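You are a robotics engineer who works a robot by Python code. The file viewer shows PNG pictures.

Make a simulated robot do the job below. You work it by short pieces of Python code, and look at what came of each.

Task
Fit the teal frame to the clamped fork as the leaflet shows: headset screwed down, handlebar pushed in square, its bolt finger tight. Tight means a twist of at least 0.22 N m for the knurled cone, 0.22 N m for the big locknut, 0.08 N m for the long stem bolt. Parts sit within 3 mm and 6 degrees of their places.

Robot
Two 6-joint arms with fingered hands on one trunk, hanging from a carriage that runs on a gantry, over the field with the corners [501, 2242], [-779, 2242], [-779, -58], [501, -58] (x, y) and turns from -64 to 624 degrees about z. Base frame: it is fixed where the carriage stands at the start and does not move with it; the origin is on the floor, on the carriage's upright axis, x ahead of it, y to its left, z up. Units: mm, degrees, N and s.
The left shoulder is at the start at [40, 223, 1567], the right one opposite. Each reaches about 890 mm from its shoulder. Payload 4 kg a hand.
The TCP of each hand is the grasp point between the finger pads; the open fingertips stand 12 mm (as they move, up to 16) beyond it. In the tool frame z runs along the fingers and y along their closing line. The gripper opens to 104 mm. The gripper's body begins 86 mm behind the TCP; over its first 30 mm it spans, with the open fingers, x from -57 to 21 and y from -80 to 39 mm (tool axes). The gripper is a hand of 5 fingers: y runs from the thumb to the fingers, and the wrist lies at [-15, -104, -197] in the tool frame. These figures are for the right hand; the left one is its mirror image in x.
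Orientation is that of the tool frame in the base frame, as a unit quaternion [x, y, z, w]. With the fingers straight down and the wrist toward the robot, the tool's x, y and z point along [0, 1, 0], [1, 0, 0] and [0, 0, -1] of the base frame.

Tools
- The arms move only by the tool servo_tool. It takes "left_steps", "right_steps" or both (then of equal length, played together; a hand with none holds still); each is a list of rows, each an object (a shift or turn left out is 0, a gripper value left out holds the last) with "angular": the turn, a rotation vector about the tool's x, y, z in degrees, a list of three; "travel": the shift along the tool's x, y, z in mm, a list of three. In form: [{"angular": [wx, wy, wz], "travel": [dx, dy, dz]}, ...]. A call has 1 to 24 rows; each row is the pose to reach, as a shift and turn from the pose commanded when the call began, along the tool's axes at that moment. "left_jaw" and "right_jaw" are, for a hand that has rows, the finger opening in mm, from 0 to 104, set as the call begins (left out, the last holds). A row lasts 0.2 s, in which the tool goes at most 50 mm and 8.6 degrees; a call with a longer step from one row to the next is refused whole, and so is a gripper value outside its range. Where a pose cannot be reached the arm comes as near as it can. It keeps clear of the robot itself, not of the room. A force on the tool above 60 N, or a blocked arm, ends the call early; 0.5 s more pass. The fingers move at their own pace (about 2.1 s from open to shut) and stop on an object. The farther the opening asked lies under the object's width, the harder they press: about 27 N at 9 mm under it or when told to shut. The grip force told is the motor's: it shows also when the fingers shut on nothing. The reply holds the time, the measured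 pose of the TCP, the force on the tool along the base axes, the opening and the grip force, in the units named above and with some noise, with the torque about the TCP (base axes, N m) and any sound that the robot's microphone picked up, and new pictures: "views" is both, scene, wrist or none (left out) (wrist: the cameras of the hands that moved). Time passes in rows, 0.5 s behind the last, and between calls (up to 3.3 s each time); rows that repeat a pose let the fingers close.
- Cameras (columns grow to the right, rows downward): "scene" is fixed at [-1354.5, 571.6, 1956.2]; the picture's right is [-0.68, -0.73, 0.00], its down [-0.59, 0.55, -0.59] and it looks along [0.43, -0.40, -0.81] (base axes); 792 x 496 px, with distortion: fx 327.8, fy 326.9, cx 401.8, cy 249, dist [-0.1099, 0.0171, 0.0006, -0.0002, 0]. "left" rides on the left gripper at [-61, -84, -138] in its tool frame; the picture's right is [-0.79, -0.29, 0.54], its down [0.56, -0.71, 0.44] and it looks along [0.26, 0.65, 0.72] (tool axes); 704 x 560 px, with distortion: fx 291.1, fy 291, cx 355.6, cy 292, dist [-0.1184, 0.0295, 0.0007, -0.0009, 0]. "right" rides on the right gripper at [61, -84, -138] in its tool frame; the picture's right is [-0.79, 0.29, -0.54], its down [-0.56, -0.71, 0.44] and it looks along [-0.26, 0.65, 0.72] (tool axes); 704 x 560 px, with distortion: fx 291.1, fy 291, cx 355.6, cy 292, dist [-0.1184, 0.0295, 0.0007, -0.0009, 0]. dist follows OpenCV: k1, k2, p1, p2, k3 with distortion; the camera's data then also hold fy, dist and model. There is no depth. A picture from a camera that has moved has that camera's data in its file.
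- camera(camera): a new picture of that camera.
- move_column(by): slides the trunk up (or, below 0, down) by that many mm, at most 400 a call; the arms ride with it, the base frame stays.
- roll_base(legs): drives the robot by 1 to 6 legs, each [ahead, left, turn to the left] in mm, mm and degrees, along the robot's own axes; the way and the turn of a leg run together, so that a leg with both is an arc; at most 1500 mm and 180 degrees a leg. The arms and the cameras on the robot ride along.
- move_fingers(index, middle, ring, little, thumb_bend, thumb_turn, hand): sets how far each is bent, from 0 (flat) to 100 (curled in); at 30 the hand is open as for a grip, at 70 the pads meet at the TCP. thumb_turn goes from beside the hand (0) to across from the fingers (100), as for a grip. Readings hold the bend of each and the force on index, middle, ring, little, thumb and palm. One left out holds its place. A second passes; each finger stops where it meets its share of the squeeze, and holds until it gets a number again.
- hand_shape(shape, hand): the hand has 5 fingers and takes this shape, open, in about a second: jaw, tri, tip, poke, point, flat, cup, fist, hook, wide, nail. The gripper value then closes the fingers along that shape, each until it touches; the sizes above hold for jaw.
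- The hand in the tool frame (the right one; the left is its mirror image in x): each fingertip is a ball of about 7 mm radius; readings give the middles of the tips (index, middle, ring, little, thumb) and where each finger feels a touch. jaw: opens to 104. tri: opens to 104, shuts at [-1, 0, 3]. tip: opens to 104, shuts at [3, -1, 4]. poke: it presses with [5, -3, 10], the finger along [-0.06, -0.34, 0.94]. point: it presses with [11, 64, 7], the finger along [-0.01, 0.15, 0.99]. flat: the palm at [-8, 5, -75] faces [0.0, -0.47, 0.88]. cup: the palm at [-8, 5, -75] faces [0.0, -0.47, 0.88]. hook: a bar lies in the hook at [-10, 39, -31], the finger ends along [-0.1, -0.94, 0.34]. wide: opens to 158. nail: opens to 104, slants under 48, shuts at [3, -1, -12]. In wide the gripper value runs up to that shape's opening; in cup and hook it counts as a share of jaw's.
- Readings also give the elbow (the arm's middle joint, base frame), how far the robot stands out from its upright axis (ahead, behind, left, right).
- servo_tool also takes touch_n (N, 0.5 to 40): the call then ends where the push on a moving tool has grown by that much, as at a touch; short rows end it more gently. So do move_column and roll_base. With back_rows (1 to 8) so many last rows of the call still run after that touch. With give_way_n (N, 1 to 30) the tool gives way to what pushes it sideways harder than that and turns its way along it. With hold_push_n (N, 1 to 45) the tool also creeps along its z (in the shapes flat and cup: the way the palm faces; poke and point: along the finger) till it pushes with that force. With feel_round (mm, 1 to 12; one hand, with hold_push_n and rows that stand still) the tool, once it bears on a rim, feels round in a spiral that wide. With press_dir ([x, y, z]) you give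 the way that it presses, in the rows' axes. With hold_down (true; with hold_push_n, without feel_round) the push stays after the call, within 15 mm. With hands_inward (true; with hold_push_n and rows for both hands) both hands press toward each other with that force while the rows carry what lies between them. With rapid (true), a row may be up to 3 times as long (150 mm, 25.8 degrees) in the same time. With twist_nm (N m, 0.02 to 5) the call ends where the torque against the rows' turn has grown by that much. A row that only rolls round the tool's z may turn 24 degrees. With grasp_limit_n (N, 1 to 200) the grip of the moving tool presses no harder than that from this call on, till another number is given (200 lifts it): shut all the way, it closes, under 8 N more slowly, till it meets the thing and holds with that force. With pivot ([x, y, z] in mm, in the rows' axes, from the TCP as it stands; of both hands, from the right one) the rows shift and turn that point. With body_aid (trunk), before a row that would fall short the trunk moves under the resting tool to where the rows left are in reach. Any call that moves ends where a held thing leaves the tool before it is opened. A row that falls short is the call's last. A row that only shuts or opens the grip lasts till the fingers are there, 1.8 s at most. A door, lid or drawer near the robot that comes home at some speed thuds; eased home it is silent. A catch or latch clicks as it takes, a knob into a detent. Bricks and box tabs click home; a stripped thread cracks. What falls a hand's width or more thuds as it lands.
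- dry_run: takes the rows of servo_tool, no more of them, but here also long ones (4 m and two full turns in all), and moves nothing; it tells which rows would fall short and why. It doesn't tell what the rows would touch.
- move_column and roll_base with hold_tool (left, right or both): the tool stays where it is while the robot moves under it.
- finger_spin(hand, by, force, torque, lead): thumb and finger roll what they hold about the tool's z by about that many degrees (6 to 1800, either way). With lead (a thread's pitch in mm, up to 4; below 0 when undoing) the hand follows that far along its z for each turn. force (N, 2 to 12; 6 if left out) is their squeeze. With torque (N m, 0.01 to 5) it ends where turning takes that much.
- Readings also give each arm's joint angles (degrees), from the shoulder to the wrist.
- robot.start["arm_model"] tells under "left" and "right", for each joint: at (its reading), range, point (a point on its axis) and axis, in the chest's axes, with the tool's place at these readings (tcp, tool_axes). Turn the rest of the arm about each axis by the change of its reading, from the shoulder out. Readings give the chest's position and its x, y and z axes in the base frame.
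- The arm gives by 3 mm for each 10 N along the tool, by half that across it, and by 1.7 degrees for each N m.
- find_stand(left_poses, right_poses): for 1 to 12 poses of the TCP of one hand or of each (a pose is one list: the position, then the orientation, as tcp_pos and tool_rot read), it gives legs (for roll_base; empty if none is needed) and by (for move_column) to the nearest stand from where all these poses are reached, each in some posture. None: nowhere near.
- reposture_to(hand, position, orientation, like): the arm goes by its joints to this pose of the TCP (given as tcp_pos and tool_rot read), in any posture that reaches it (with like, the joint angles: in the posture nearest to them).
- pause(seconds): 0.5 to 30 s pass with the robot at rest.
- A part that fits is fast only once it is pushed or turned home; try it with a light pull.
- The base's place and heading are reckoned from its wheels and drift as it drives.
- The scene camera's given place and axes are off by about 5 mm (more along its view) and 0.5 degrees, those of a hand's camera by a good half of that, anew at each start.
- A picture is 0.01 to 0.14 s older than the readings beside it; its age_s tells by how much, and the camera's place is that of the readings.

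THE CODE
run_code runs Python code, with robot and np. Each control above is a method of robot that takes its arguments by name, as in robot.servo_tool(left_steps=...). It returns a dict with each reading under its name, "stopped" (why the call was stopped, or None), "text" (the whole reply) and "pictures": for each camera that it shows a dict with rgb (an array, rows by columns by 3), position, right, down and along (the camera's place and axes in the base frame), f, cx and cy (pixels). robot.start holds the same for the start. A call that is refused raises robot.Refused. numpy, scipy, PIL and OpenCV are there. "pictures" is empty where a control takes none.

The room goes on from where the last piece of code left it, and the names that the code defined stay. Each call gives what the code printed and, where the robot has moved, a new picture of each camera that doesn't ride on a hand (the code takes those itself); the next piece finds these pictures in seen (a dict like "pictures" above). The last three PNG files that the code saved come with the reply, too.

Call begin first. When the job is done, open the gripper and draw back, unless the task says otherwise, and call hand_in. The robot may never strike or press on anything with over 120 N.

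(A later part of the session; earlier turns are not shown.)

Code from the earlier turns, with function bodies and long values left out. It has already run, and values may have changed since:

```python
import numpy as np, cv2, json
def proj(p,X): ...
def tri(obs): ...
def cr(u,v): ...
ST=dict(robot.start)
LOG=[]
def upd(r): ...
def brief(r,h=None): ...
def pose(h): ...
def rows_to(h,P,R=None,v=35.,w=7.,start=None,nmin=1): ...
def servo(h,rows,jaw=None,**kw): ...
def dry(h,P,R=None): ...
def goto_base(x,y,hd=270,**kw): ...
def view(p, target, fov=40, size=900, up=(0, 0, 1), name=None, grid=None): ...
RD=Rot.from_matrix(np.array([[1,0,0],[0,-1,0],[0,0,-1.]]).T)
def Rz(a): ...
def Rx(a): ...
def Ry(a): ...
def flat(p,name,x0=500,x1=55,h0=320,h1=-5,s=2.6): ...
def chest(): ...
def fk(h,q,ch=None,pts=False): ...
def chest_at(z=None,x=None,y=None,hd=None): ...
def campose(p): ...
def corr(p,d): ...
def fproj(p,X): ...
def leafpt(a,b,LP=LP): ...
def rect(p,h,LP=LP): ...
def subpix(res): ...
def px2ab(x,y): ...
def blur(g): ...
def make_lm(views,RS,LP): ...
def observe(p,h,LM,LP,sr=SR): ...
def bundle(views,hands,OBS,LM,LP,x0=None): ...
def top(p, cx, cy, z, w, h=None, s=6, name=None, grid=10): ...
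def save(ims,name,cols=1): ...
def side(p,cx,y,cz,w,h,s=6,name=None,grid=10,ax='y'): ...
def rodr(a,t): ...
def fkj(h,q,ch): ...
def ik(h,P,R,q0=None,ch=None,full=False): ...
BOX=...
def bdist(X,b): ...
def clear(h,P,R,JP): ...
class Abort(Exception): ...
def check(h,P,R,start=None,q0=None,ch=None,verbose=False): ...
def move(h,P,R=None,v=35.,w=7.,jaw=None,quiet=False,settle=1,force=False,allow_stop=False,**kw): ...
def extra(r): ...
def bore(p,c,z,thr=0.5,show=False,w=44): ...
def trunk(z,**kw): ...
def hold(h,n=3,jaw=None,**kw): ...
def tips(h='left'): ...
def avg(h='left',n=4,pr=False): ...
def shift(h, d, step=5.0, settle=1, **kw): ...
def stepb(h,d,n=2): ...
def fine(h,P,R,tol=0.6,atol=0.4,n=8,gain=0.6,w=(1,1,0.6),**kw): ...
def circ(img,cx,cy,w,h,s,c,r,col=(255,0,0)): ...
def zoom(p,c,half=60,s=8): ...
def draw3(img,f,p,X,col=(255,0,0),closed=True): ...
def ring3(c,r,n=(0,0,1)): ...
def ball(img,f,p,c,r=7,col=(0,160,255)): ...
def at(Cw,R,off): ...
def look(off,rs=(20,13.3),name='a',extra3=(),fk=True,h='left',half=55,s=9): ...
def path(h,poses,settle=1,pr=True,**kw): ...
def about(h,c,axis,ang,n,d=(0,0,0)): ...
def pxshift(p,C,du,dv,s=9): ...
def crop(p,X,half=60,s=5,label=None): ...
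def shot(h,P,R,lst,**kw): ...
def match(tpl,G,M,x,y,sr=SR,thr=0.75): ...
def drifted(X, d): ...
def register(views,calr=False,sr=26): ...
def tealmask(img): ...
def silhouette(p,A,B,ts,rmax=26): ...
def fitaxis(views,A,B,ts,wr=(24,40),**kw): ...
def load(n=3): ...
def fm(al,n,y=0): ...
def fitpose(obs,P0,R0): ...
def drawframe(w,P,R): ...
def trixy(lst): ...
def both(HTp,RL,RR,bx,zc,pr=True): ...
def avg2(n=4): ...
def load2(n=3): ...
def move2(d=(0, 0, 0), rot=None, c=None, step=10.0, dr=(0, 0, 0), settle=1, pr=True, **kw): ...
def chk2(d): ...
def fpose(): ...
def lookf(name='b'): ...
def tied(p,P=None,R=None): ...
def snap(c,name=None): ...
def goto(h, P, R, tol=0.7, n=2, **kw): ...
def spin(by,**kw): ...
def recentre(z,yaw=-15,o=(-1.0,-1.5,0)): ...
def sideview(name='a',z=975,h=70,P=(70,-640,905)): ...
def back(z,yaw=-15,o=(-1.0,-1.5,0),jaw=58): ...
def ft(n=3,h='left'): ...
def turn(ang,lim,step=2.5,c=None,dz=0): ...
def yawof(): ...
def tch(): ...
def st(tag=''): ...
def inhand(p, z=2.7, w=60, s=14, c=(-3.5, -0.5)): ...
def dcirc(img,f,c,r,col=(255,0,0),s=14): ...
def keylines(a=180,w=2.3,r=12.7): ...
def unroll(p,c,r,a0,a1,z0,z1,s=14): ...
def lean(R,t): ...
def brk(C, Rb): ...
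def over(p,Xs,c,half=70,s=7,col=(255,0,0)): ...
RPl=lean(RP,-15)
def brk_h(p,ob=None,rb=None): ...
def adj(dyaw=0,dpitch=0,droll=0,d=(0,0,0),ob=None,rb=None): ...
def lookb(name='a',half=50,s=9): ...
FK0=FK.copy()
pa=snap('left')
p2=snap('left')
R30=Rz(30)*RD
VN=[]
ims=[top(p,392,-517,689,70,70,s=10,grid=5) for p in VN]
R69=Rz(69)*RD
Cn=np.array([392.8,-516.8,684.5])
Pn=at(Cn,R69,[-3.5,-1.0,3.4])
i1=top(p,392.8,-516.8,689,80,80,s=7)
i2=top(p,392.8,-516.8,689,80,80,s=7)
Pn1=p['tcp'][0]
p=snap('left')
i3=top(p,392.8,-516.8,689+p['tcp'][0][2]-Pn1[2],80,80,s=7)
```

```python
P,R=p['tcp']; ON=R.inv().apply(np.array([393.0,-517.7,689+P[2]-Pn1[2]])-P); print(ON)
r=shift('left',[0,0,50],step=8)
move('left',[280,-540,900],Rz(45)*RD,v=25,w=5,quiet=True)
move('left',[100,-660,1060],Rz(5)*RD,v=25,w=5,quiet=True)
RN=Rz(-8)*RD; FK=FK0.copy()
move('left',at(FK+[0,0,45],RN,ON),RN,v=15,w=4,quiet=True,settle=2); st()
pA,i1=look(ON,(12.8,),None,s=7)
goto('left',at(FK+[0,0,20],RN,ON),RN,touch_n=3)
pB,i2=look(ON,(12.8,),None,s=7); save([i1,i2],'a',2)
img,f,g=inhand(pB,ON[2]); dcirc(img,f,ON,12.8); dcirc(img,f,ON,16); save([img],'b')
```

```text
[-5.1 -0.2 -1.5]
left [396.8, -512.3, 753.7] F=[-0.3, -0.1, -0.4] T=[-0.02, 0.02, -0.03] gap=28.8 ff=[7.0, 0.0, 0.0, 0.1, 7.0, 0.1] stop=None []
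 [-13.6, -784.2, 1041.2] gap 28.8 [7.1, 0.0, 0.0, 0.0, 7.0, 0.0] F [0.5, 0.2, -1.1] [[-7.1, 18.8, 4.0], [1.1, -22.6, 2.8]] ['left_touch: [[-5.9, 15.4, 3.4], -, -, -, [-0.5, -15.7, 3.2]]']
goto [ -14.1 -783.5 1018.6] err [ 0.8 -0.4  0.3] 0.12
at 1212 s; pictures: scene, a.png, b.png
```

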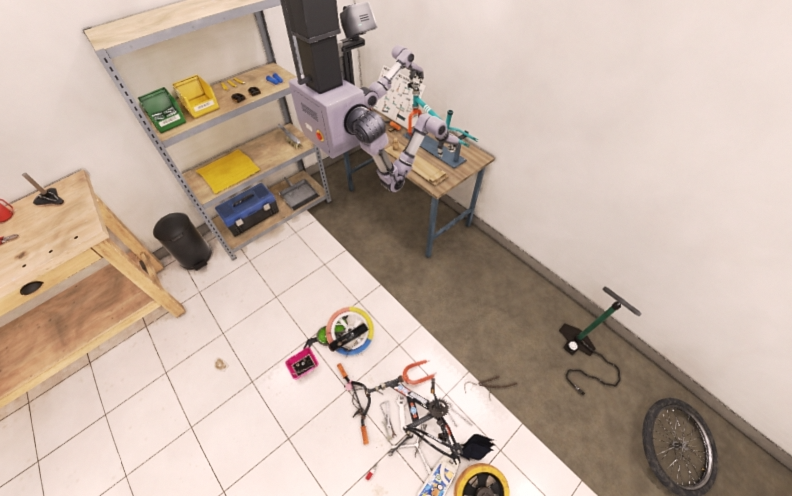

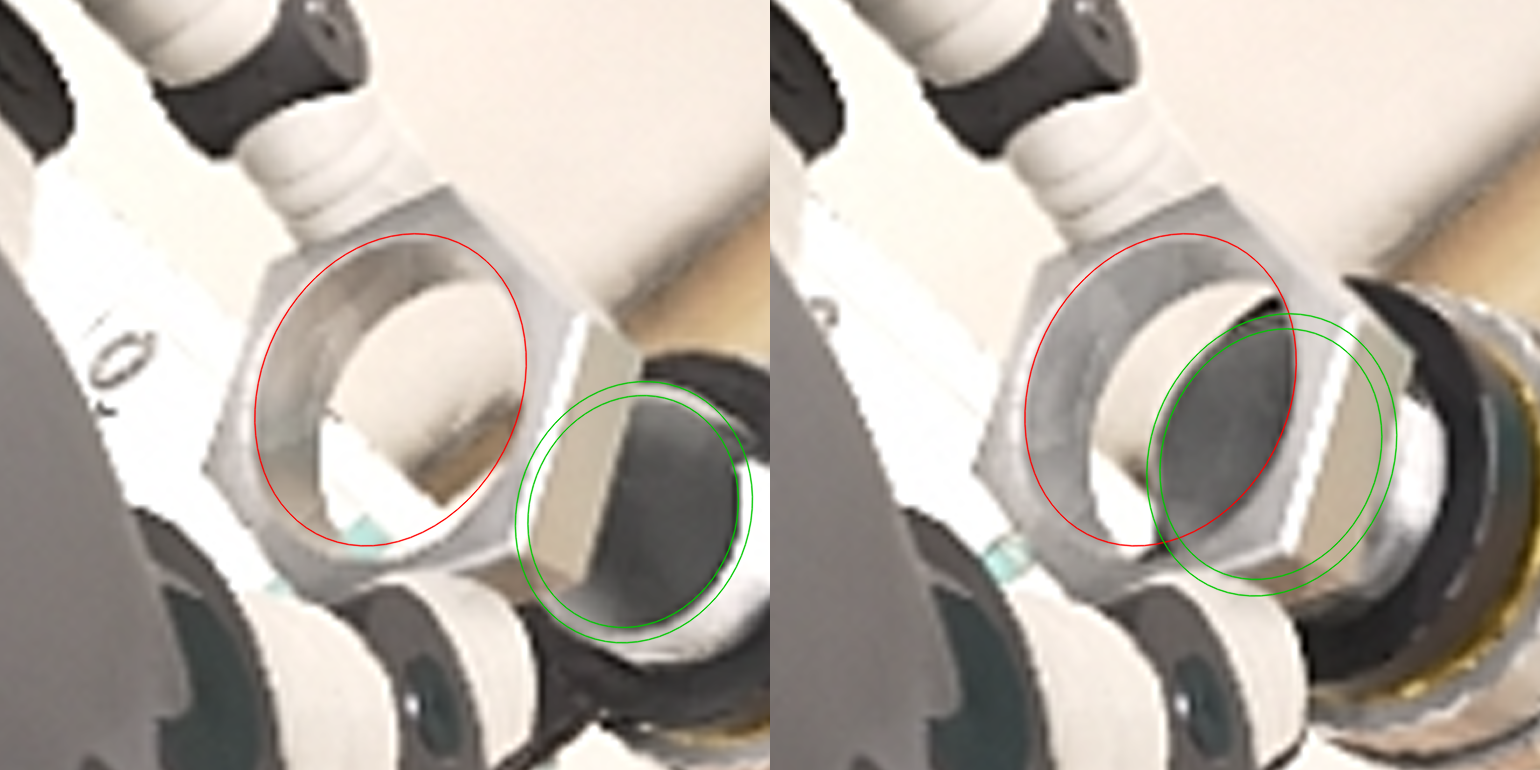

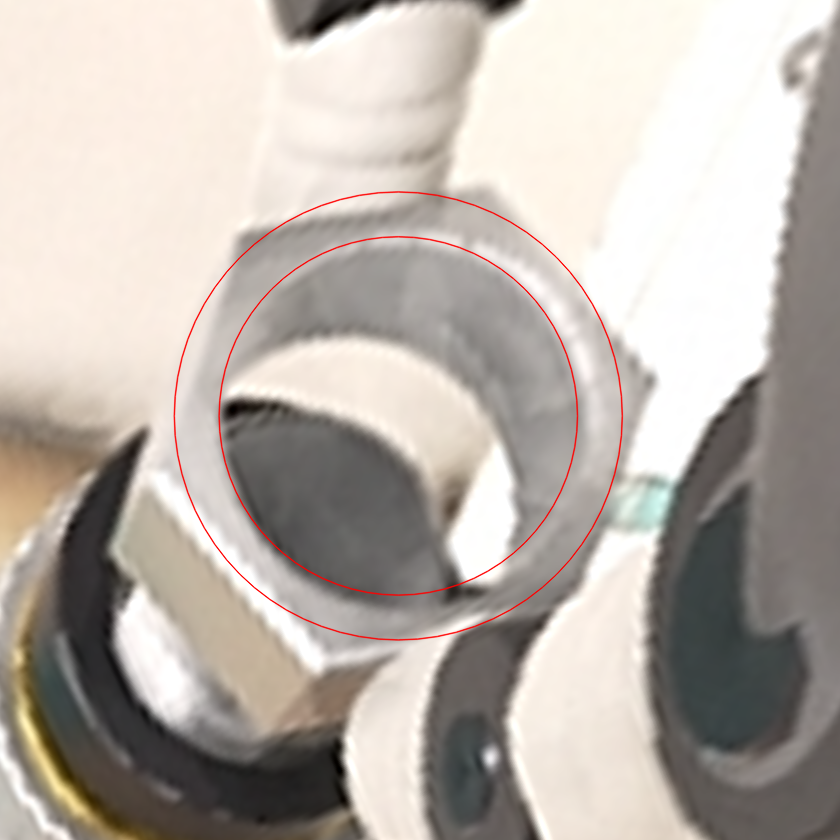

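```python
ON=np.array([-4.9,-1.1,-1.5])
def lookn(name='a',s=9):
    P,R=pose('left'); p=snap('left'); P,R=p['tcp']; C=P+R.apply(ON); print('C-FK',C-FK)
    img,f=zoom(p,fproj(p,C-[0,0,6])[0],50,s)
    draw3(img,f,p,ring3(C,12.8)); draw3(img,f,p,ring3(C-[0,0,11],12.8),(255,160,0))
    for r_ in (11.1,12.5): draw3(img,f,p,ring3(FK,r_),(0,200,0))
    if name: save([img],name)
    return p,img
goto('left',at(FK+[0,0,13.5],RN,ON),RN,touch_n=3,n=3)
p,img=lookn()
```

```text
goto [ -13.8 -784.9 1012.9] err [ 0.2  0.1 -0.4] 0.20
C-FK [-0.2 -0.1 13.9]
at 1214 s; pictures: scene, a.png
```

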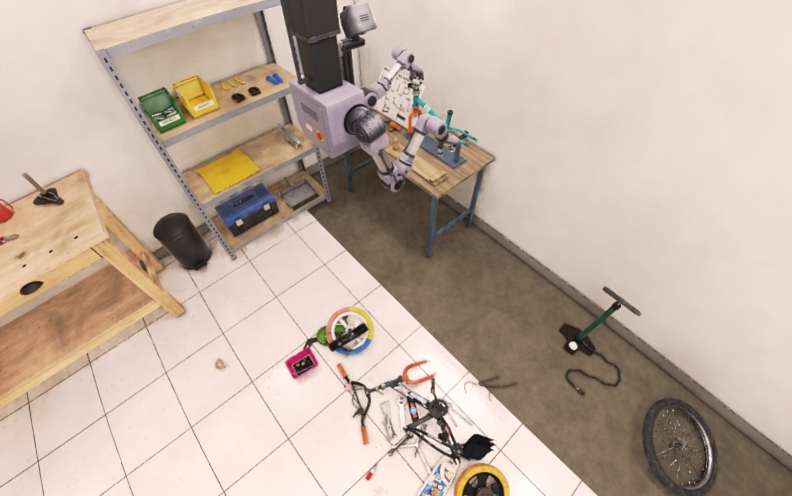

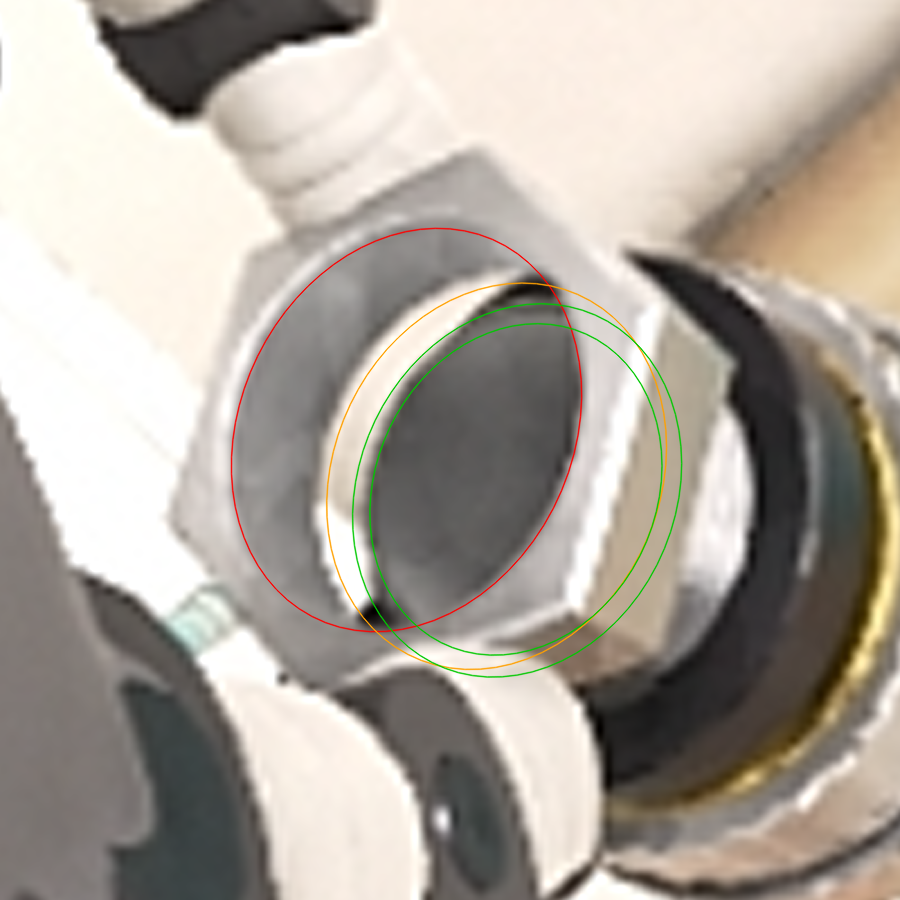

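```python
P,R=p['tcp']; d=pxshift(p,P+R.apply(ON),3,7); print(d); ON=ON-R.inv().apply(d)
ims=[]
for dd in (d+[0,0,-5],[0,0,-6]):
    r=shift('left',dd,step=0.6,touch_n=2.5); st()
    p,img=lookn(None,s=8); ims.append(img)
    if r['stopped']: break
save(ims,'a',len(ims))
```

```text
[0.  0.5 0. ]
left [-13.9, -784.3, 1007.5] F=[0.5, 0.9, -1.0] T=[0.01, -0.01, -0.02] gap=29.7 ff=[7.3, 0.0, 0.1, 0.0, 7.4, 0.1] stop=None []
 [-13.9, -784.3, 1007.5] gap 29.7 [7.3, 0.0, 0.1, 0.0, 7.4, 0.1] F [0.5, 0.9, -1.0] [[-6.8, 20.2, 3.9], [-0.9, -22.1, 1.3]] ['left_touch: [[-7.3, 15.6, 4.7], -, -, -, [-1.0, -15.5, 1.5]]']
C-FK [ 0.3 -0.   8.5]
left [-13.2, -784.4, 1003.3] F=[-0.9, 0.6, 1.6] T=[0.0, 0.0, 0.02] gap=28.8 ff=[7.3, 0.1, 0.0, 0.0, 7.6, 0.0] stop=stopped in row 11 (left hand): the force on the tool changed by as much as was asked; the commanded pose now lies on the row's line, as far along as the tool got []
 [-13.2, -784.4, 1003.3] gap 28.8 [7.3, 0.1, 0.0, 0.0, 7.6, 0.0] F [-0.9, 0.6, 1.6] [[-6.7, 19.7, 4.0], [-0.1, -21.6, 2.9]] ['left_touch: [[-6.6, 14.9, 4.3], -, -, -, [-0.9, -17.2, 2.8]]']
C-FK [ 0.2 -0.5  4.2]
at 1219 s; pictures: scene, a.png
```

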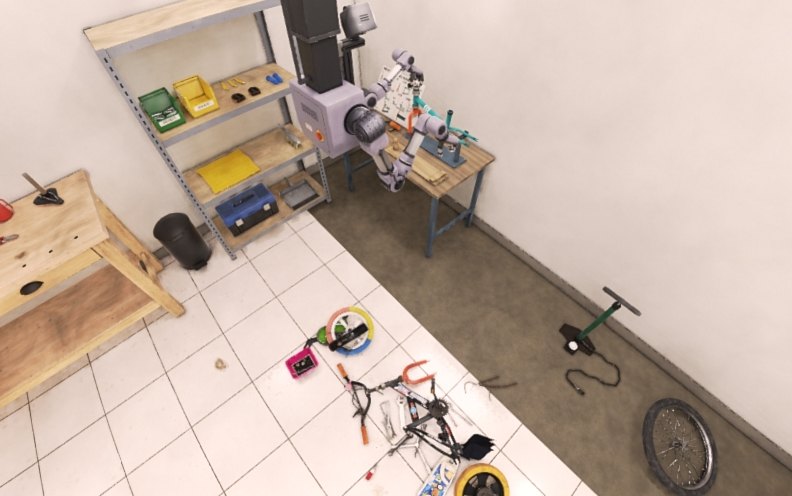

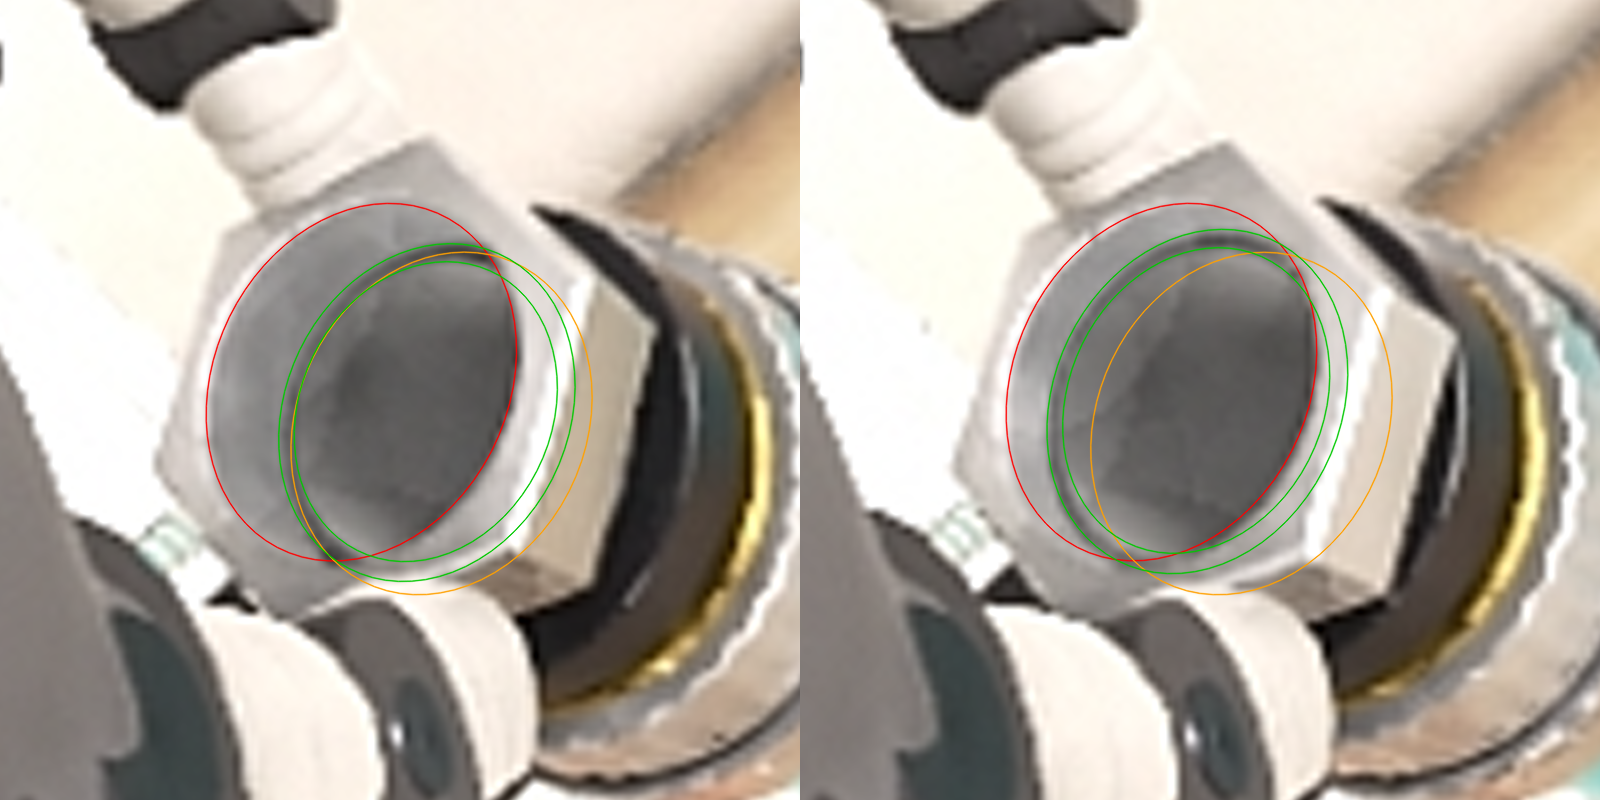

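```python
B0=ft(4); print(B0)
r,d=turn(-32,0.15,step=2.5,dz=-0.5); st()
p,img=lookn('a',s=8)
n=0
for L in LOG:
    t=L['text'] if isinstance(L,dict) else L
    if 'rolled' in t:
        print(' | '.join(l for l in t.split('\n') if any(k in l for k in ['clock','left_tcp','left_tool_rot','rolled','left_finger_gap'])))
```

```text
[-0.2  0.6  1.1  0.  -0.   0. ]
turned -31.4 F [-0.5 -0.7  2.1] T [-0.002, 0.012, 0.045] reply Tz 0.0 [8.0, 0.0, 0.0, 0.0, 7.3, 0.0] None []
 [ -14.6 -787.1 1003.5] gap 28.4 [8.0, 0.0, 0.0, 0.0, 7.3, 0.0] F [-0.7 -0.1  3.2] [[-6.7, 19.7, 4.0], [-0.1, -21.6, 2.9]] ['left_touch: [[-7.3, 14.7, 3.6], -, -, -, [-0.3, -16.4, 3.2]]']
C-FK [ 0.3 -1.1  5. ]
clock: 713.9 | left_tcp_pos: [-20.1, -783.3, 983.1] | left_tool_rot: [0.996, -0.087, 0.004, -0.001] | left_finger_gap: 45.6 | fingers rolled: 180.0
clock: 780.9 | left_tcp_pos: [-19.3, -782.1, 980.6] | left_tool_rot: [0.938, -0.345, 0.013, -0.004] | left_finger_gap: 46.7 | fingers rolled: 510.0
clock: 845.1 | left_tcp_pos: [-19.2, -782.3, 978.0] | left_tool_rot: [0.952, -0.307, 0.007, 0.0] | left_finger_gap: 48.4 | fingers rolled: 440.0
clock: 922.5 | left_tcp_pos: [-22.6, -770.1, 982.0] | left_tool_rot: [0.951, -0.308, 0.0, 0.002] | left_finger_gap: 69.7 | fingers rolled: 380.0
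clock: 947.2 | left_tcp_pos: [-19.2, -785.3, 978.5] | left_tool_rot: [0.987, 0.161, 0.003, -0.004] | left_finger_gap: 50.5 | fingers rolled: 18.0
at 1224 s; pictures: scene, a.png
```

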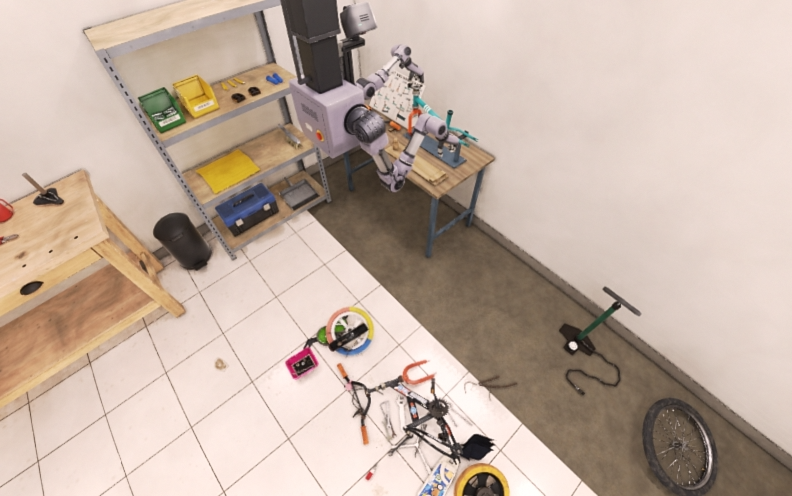

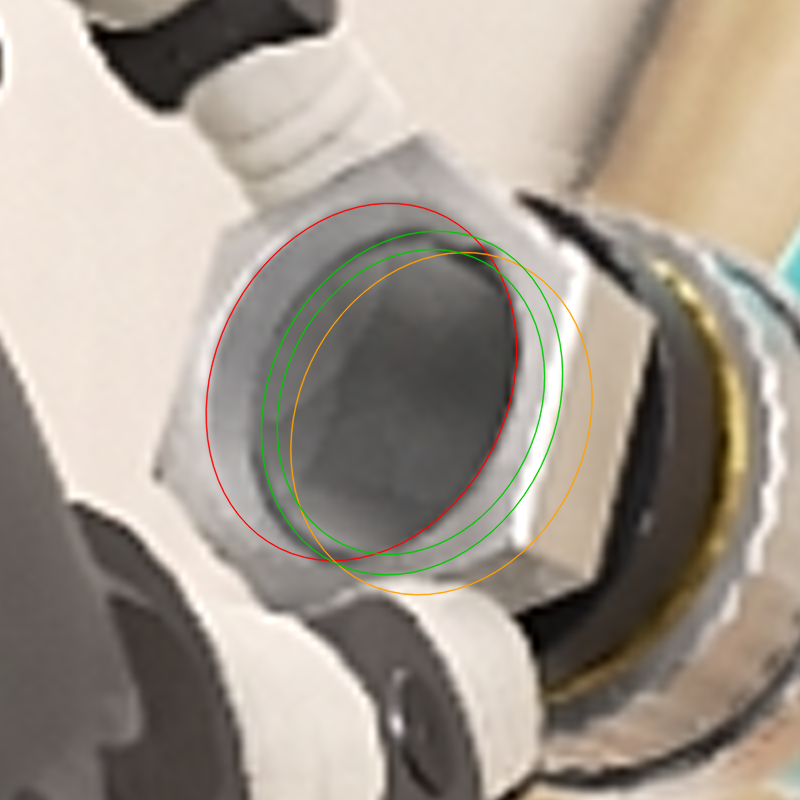

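```python
print(ST["left joints allow a turn about the tool's z of"],ST['left_joint angles'])
for y in (3,0,-57,-60):
    R=Rz(y)*RD; q,e,JP=ik('left',at(FK+[0,0,4],R,ON),R,None,None,True); print(y,q.round(0),round(e,1))
```

```text
[20.0, -110.0] [64.2, 2.2, 0.0, 53.0, 24.4, -87.8, -35.7]
3 [ 56.  -6.   0.  64.  -7. -84.   5.] 0.0
0 [ 56.  -5.   0.  64.  -5. -84.   2.] 0.0
-57 [ 74.   4.   0.  33.  33. -88. -56.] 0.0
-60 [ 79.   4.   0.  25.  34. -86. -61.] 0.0
at 1224 s; pictures: none, as the robot has not moved
```

```python
NS=dict(h=4.3,tot=31.)
def npose(y,h=None,o=None): 
    R=Rz(y)*RD; return at(FK+[0,0,NS['h'] if h is None else h],R,ON if o is None else o),R
def arc(y0,y1,step,h0=None,h1=None,o=None):
    n=max(1,int(np.ceil(abs(y1-y0)/step))); h0=NS['h'] if h0 is None else h0; h1=h0 if h1 is None else h1
    return [npose(y0+(y1-y0)*i/n,h0+(h1-h0)*i/n,o) for i in range(1,n+1)]
def stroke(y1=-58,lim=0.14,hmin=-1.0,pr=True):
    y0=yawof(); h1=max(hmin,NS['h']-abs(y1-y0)/360*1.06)
    r=path('left',arc(y0,y1,6,None,h1),twist_nm=lim,pr=False,settle=1)
    y=yawof(); NS['tot']+=y0-y; NS['h']=h1
    if pr: print('tot %.0f h %.1f yaw %.0f'%(NS['tot'],NS['h'],y),'F',r['left_ft_force'],'Tz',r['left_wrist_torque'][2],'gap',r['left_finger_gap'],r['left_finger forces'][0],r['left_finger forces'][4],r['stopped'],[l for l in extra(r) if l!=r['stopped']])
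    return r
def regrip(y=2,lim=9,jaw=44):
    hold('left',2,jaw=jaw)
    r=path('left',arc(yawof(),y,8),pr=False,settle=1)
    if extra(r) or r['stopped']: print('back',extra(r))
    r=hold('left',4,jaw=15,grasp_limit_n=lim); return r
r=stroke()
for i in range(2):
    r=regrip(); st('grip'); r=stroke()
    if r['stopped']: break
p,img=lookn('a',s=8)
```

```text
tot 50 h 4.2 yaw -58 F [-0.1, -2.7, 2.4] Tz 0.01 gap 28.5 8.4 6.9 None []
grip [-13.5, -783.1, 1002.6] gap 28.0 [7.3, 0.0, 0.0, 0.1, 7.7, 0.0] F [0.9, 1.7, 0.3] [[-7.0, 19.1, 3.8], [0.1, -22.9, 3.0]] ['left_touch: [[-5.5, 14.9, 3.4], -, -, -, [0.2, -16.9, 3.2]]']
tot 110 h 4.1 yaw -58 F [-1.0, -1.0, 0.6] Tz 0.02 gap 27.5 8.8 7.5 None []
grip [-13.6, -784.2, 1006.1] gap 25.1 [8.6, 0.0, 0.0, 0.1, 8.4, 0.0] F [-0.8, -0.2, -0.8] [[-6.6, 18.6, 4.6], [0.9, -22.3, 2.9]] ['left_touch: [[-6.6, 13.3, 3.6], -, -, -, [-0.1, -16.5, 3.7]]']
tot 169 h 3.9 yaw -58 F [-2.2, -1.1, 3.7] Tz 0.08 gap 24.7 10.8 8.7 None []
C-FK [-1.3 -2.   5.4]
at 1242 s; pictures: scene, a.png
```

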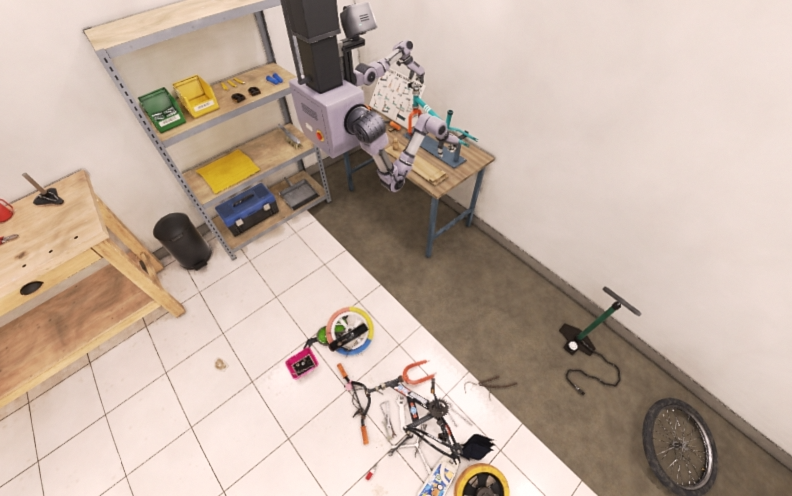

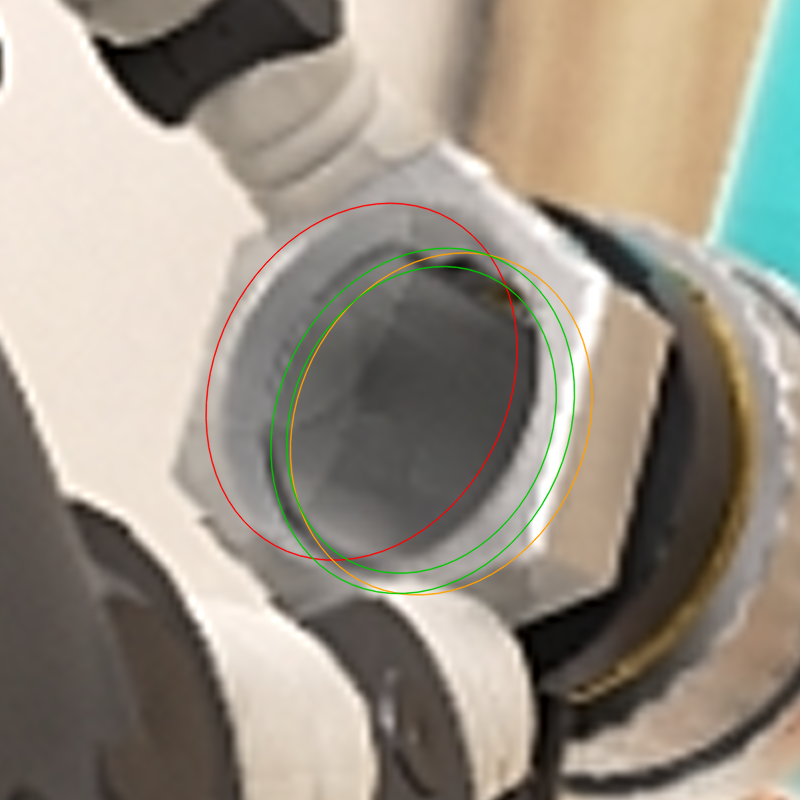

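```python
def roll(h,ang,step,piv,dz=0.,settle=0,jaw=None,**kw):
    n=max(1,int(np.ceil(abs(ang)/step)))
    rows=[dict(angular=[0,0,ang*i/n],travel=[0,0,dz*i/n]) for i in range(1,n+1)]
    return servo(h,rows+[rows[-1]]*settle,jaw=jaw,pivot=[float(piv[0]),float(piv[1]),0.],**kw)
hold('left',3,jaw=44)
roll('left',-60,8,ON,settle=1)
NS['h']=3.3
goto('left',*npose(2),n=3)
p,img=lookn('a',s=8)
def cycle(lim=0.14,dz=0.177,g=9,pr=True):
    r=hold('left',4,jaw=15,grasp_limit_n=g); gap=r['left_finger_gap']; y0=yawof()
    r=roll('left',60,6,ON,dz=dz,settle=1,twist_nm=lim); y=yawof(); NS['tot']+=y0-y; NS['h']-=dz
    if pr: print('tot %.0f h %.1f yaw %.0f'%(NS['tot'],NS['h'],y),'off',(pose('left')[0]+pose('left')[1].apply(ON)-FK).round(1),'F',r['left_ft_force'],'Tz',r['left_wrist_torque'][2],'gap',gap,r['left_finger_gap'],r['left_finger forces'][0],r['left_finger forces'][4],r['stopped'],[l for l in extra(r) if l!=r['stopped']])
    if r['stopped'] or extra(r): return r
    hold('left',2,jaw=44); r2=roll('left',-60,8,ON,settle=1)
    if extra(r2) or r2['stopped']: print('back',extra(r2)); return r2
for i in range(3):
    if cycle(): break
p,img=lookn('b',s=8)
```

```text
goto [ -13.  -783.1 1001.4] err [-0.4 -0.3  0.9] 0.21
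C-FK [0.4 0.3 2.4]
tot 229 h 3.1 yaw -58 off [-1.9 -0.5  2.1] F [-2.0, 0.6, -0.6] Tz 0.04 gap 25.2 25.2 9.2 8.1 None []
tot 289 h 2.9 yaw -58 off [-0.7 -1.5  1.8] F [-1.0, -0.3, -0.5] Tz 0.04 gap 29.8 30.0 7.6 6.5 None []
tot 349 h 2.8 yaw -58 off [-0.8 -0.4  2.5] F [-1.2, 1.5, -1.0] Tz 0.08 gap 30.1 29.2 8.0 7.1 None []
C-FK [ 1.8 -1.   3.6]
at 1274 s; pictures: scene, a.png, b.png
```

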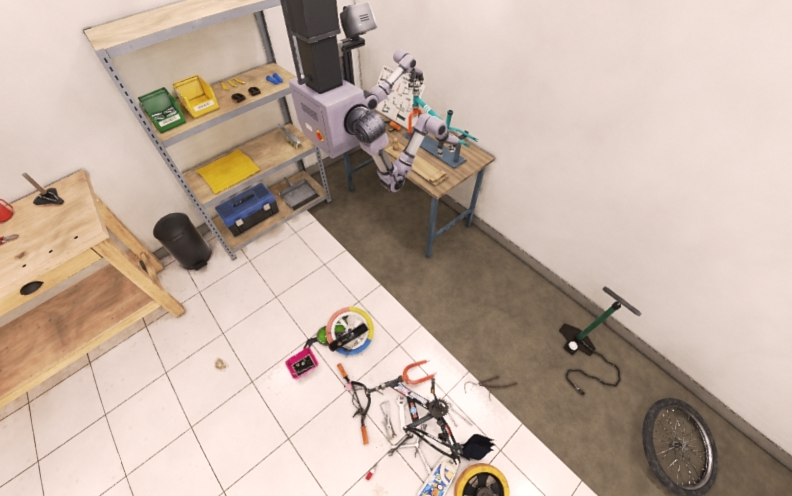

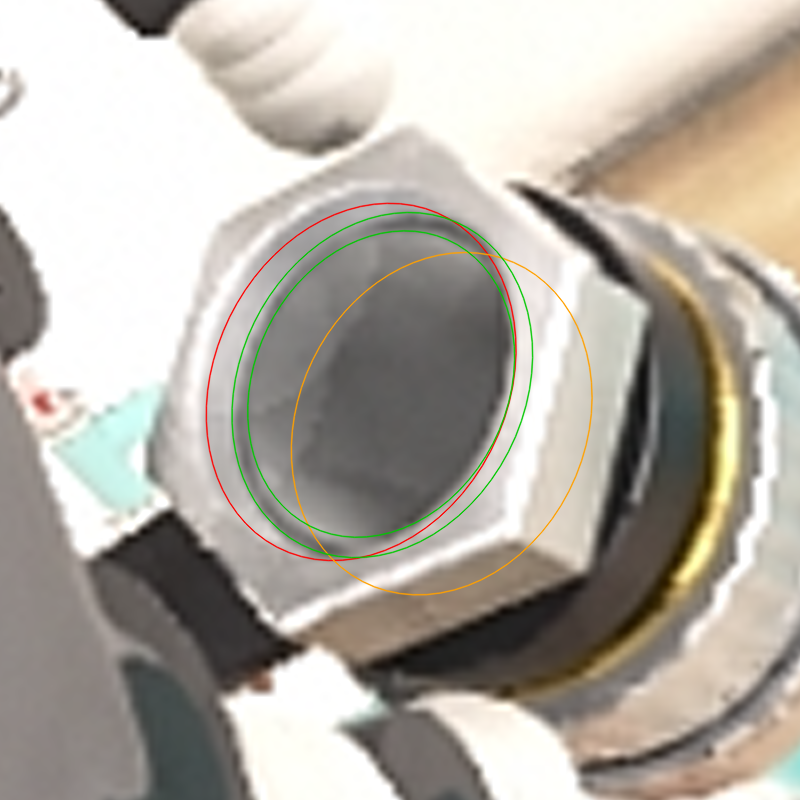

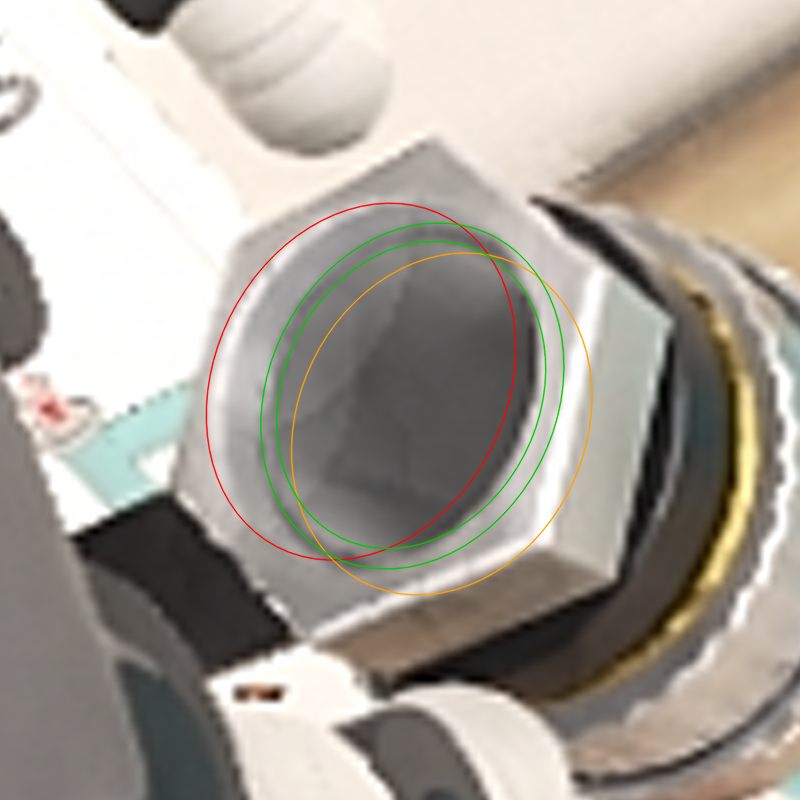

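```python
import time; t0=time.time()
for i in range(8):
    if cycle(): break
p,img=lookn('b',s=8); print(time.time()-t0)
```

```text
tot 409 h 2.6 yaw -58 off [ 0.2 -1.9  3.2] F [-1.1, -1.2, -0.3] Tz 0.04 gap 31.8 30.7 8.3 7.1 None []
tot 469 h 2.4 yaw -58 off [-1.1 -1.7  2.6] F [-1.6, 0.5, 1.0] Tz 0.04 gap 30.5 30.0 7.5 6.8 None []
tot 529 h 2.2 yaw -58 off [-0.5 -0.1  1. ] F [-1.4, 0.7, 0.0] Tz 0.06 gap 31.7 31.7 8.0 6.8 None []
tot 588 h 2.1 yaw -58 off [-1.  -1.7  0.7] F [-2.2, 2.8, 0.1] Tz 0.03 gap 31.0 30.2 7.6 6.8 None []
tot 648 h 1.9 yaw -58 off [-0.2 -0.6  1.7] F [-1.4, 2.2, 1.4] Tz 0.0 gap 29.1 30.2 8.2 7.4 None []
tot 708 h 1.7 yaw -58 off [-1.1 -1.3  2.2] F [-1.7, 2.1, 1.0] Tz 0.04 gap 30.7 30.6 8.3 7.6 None []
tot 768 h 1.5 yaw -58 off [-0.6 -0.4  2.6] F [-0.6, 0.7, -0.1] Tz 0.07 gap 30.2 29.5 8.1 7.0 None []
tot 828 h 1.4 yaw -58 off [-1.2 -2.   0.3] F [-0.7, -1.0, -0.4] Tz 0.04 gap 31.9 31.5 7.7 6.6 None []
C-FK [-0.3 -0.3  1.9]
79.52229499816895
at 1338 s; pictures: scene, b.png
```

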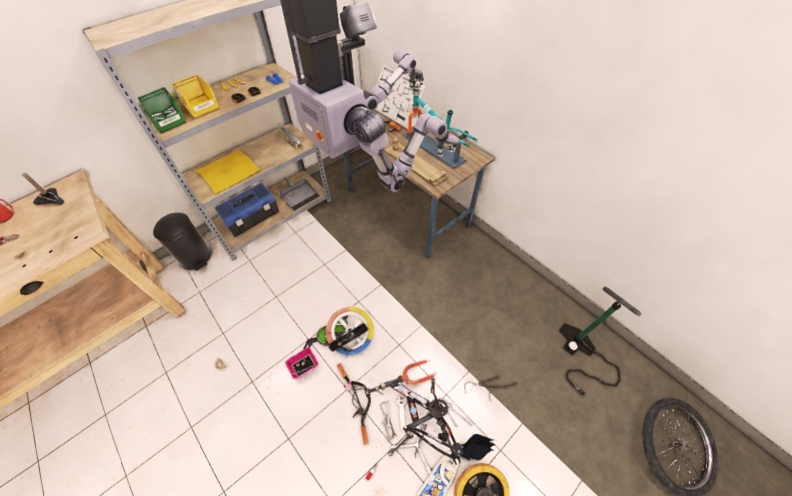

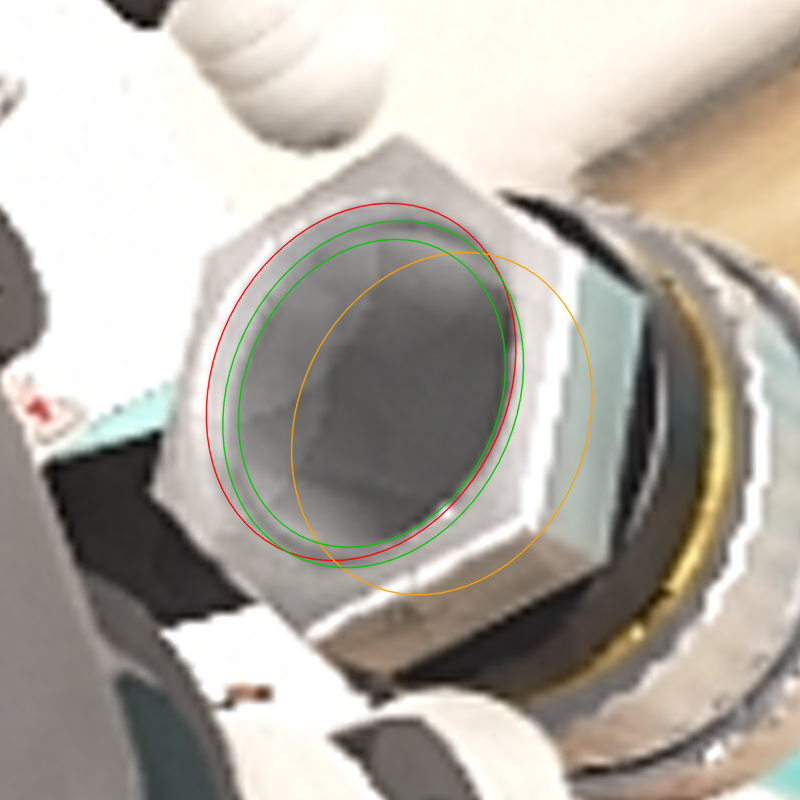

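```python
def inspect_top(name='a',sidev=True):
    P,R=pose('left')
    move('left',[P[0],P[1],1050],R,v=10,quiet=True,touch_n=4)
    move('left',[85,-725,1060],RD,quiet=True,settle=2); pa=snap('left')
    ims=[top(pa,5,-783,986,130,90,s=8,grid=5)]
    if sidev:
        move('left',[100,-650,1030],RD,quiet=True)
        move('left',[95,-630,920],RD,quiet=True,settle=2); p2=snap('left')
        ims.append(side(p2,5,-783,985,130,70,s=8,grid=5))
    save(ims,name); return pa
pa=inspect_top()
```

```text
at 1344 s; pictures: scene, a.png
```

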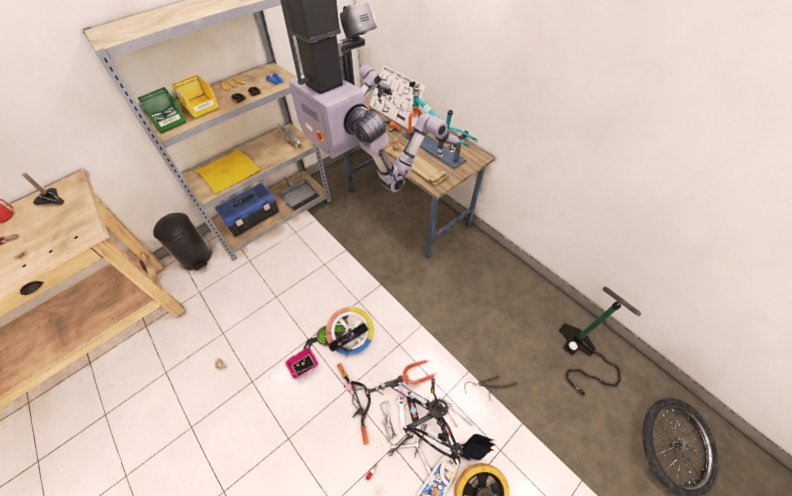

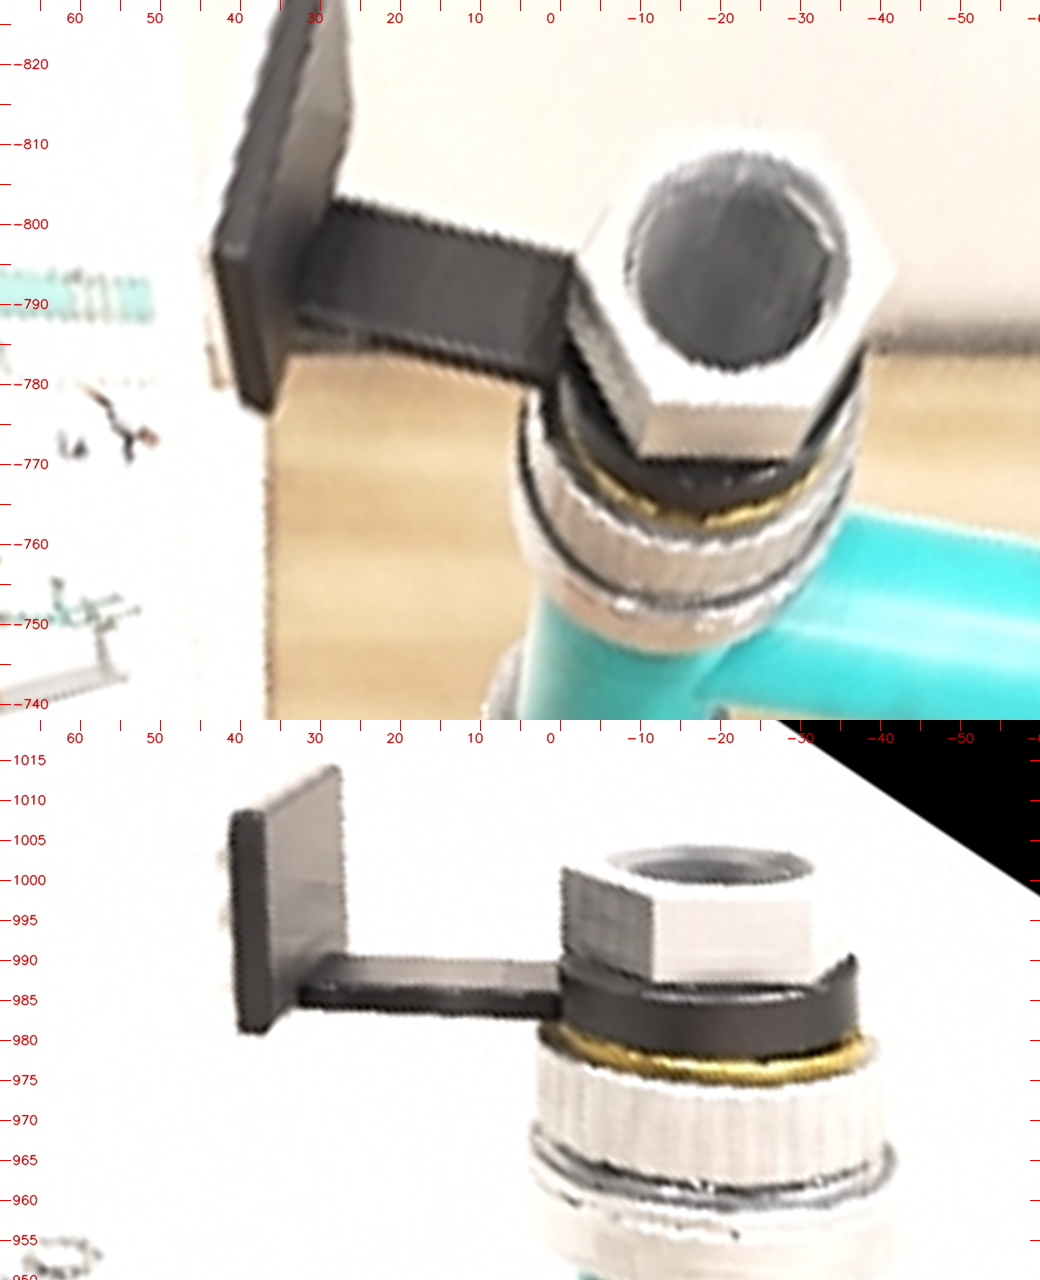

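```python
def brk_yaw(p,name=None,z=987):
    img=top(p,5,-783,z,130,90,s=8,grid=5)
    for a in (0,):
        for s_ in (-7.5,7.5):
            X=np.array([[20,s_],[52,s_]])@np.array([[np.cos(a),np.sin(a)],[-np.sin(a),np.cos(a)]])+FK[:2]
            uv=[(int((5+65-x)*8),int((y+783+45)*8)) for x,y in X]; cv2.line(img,uv[0],uv[1],(255,0,0),1,cv2.LINE_AA)
    if name: save([img],name)
    return img
def nudge(a0,a1,first=True):
    hold('left',3,jaw=60); oi=np.array(ST['left_fingertips'][0])
    def Pa(a,z=1000): return at(np.r_[(FK+Rz(a).apply([55.5,-26.3,0]))[:2],z],RD,oi)
    if first:
        move('left',[100,-650,1040],RD,quiet=True) if pose('left')[0][2]<1030 else None
        move('left',Pa(a0,1045),RD,quiet=True)
        move('left',Pa(a0),RD,v=8,quiet=True,touch_n=3)
    goto('left',Pa(a0),RD)
    n=int(abs(a1-a0)/1.2)+1
    r=path('left',[(Pa(a0+(a1-a0)*i/n),RD) for i in range(1,n+1)],touch_n=4)
    return r
r=nudge(-19,0); st()
p=snap('left'); brk_yaw(p,'a');
```

```text
goto [  35.  -791.6 1003.6] err [0.2 1.8 0.2] 0.46
left [46.4, -772.5, 1003.5] F=[-0.3, 0.3, 0.1] T=[0.01, 0.0, 0.01] gap=57.3 ff=[0.0, 0.0, 0.0, 0.0, 0.0, 0.0] stop=None []
 [46.4, -772.5, 1003.5] gap 57.3 [0.0, 0.0, 0.0, 0.0, 0.0, 0.0] F [-0.3, 0.3, 0.1] [[-9.5, 36.2, 3.8], [-0.1, -37.5, 3.2]] []
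at 1356 s; pictures: scene, a.png
```

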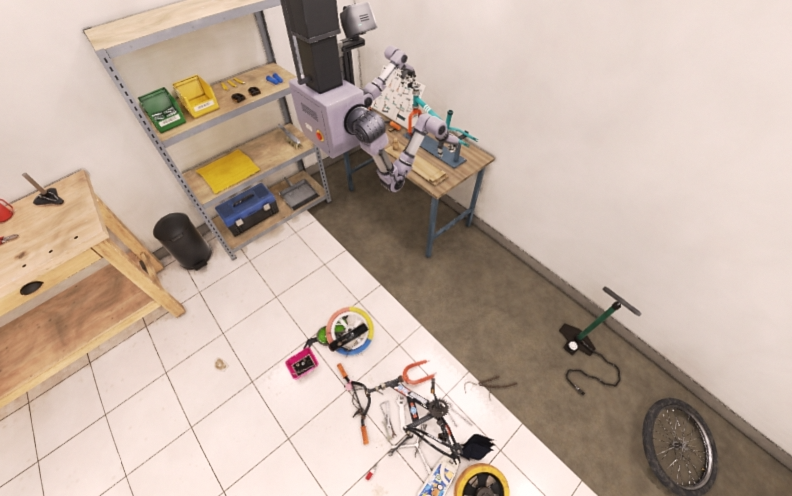

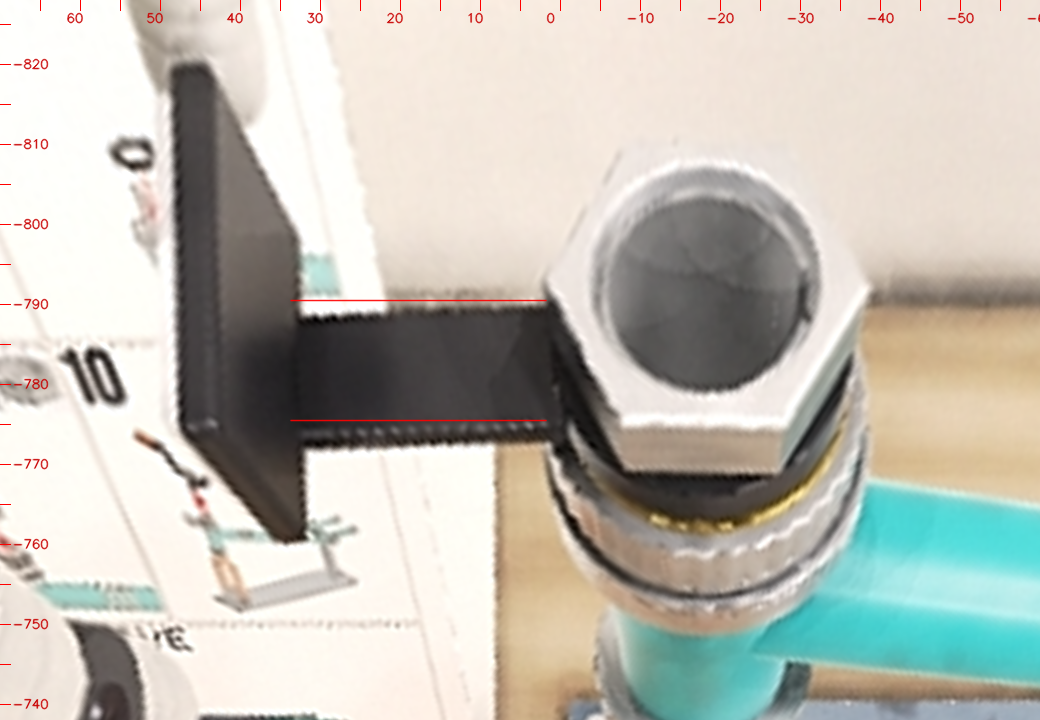

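```python
def tonut(h=None):
    P,R=pose('left')
    move('left',[P[0],P[1]-2,1045],R,v=10,quiet=True,touch_n=4)
    hold('left',2,jaw=44)
    Pn,Rn=npose(2,h)
    move('left',Pn+[0,0,40],Rn,quiet=True)
    move('left',Pn+[0,0,3],Rn,v=8,quiet=True,touch_n=4)
    goto('left',Pn,Rn,n=3)
def armview():
    p=snap('left'); img=top(p,5,-783,987,70,60,s=8,grid=5)
    for s_ in (-7.5,7.5): cv2.line(img,(int((40-34)*8),int((30+s_)*8)),(int((40-2)*8),int((30+s_)*8)),(255,0,0),1)
    return img
NS['h']=0.8; tonut()
ims=[armview()]
for i in range(3):
    r=cycle()
    if r: break
    ims.append(armview())
save(ims,'a',2)
```

```text
goto [ -13.1 -782.9 1000. ] err [-0.4 -0.5 -0.2] 0.37
tot 889 h 0.6 yaw -58 off [-2.2 -0.5 -0.6] F [0.3, 0.3, 1.0] Tz 0.01 gap 29.8 29.0 7.1 7.8 None []
tot 949 h 0.4 yaw -58 off [0.1 0.  0. ] F [-0.9, 0.3, 1.1] Tz 0.05 gap 27.5 26.6 8.6 8.2 None []
tot 1009 h 0.3 yaw -58 off [-0.5 -0.1  0.9] F [-1.3, -1.2, 0.5] Tz 0.06 gap 27.8 27.5 9.0 7.7 None []
at 1388 s; pictures: scene, a.png
```

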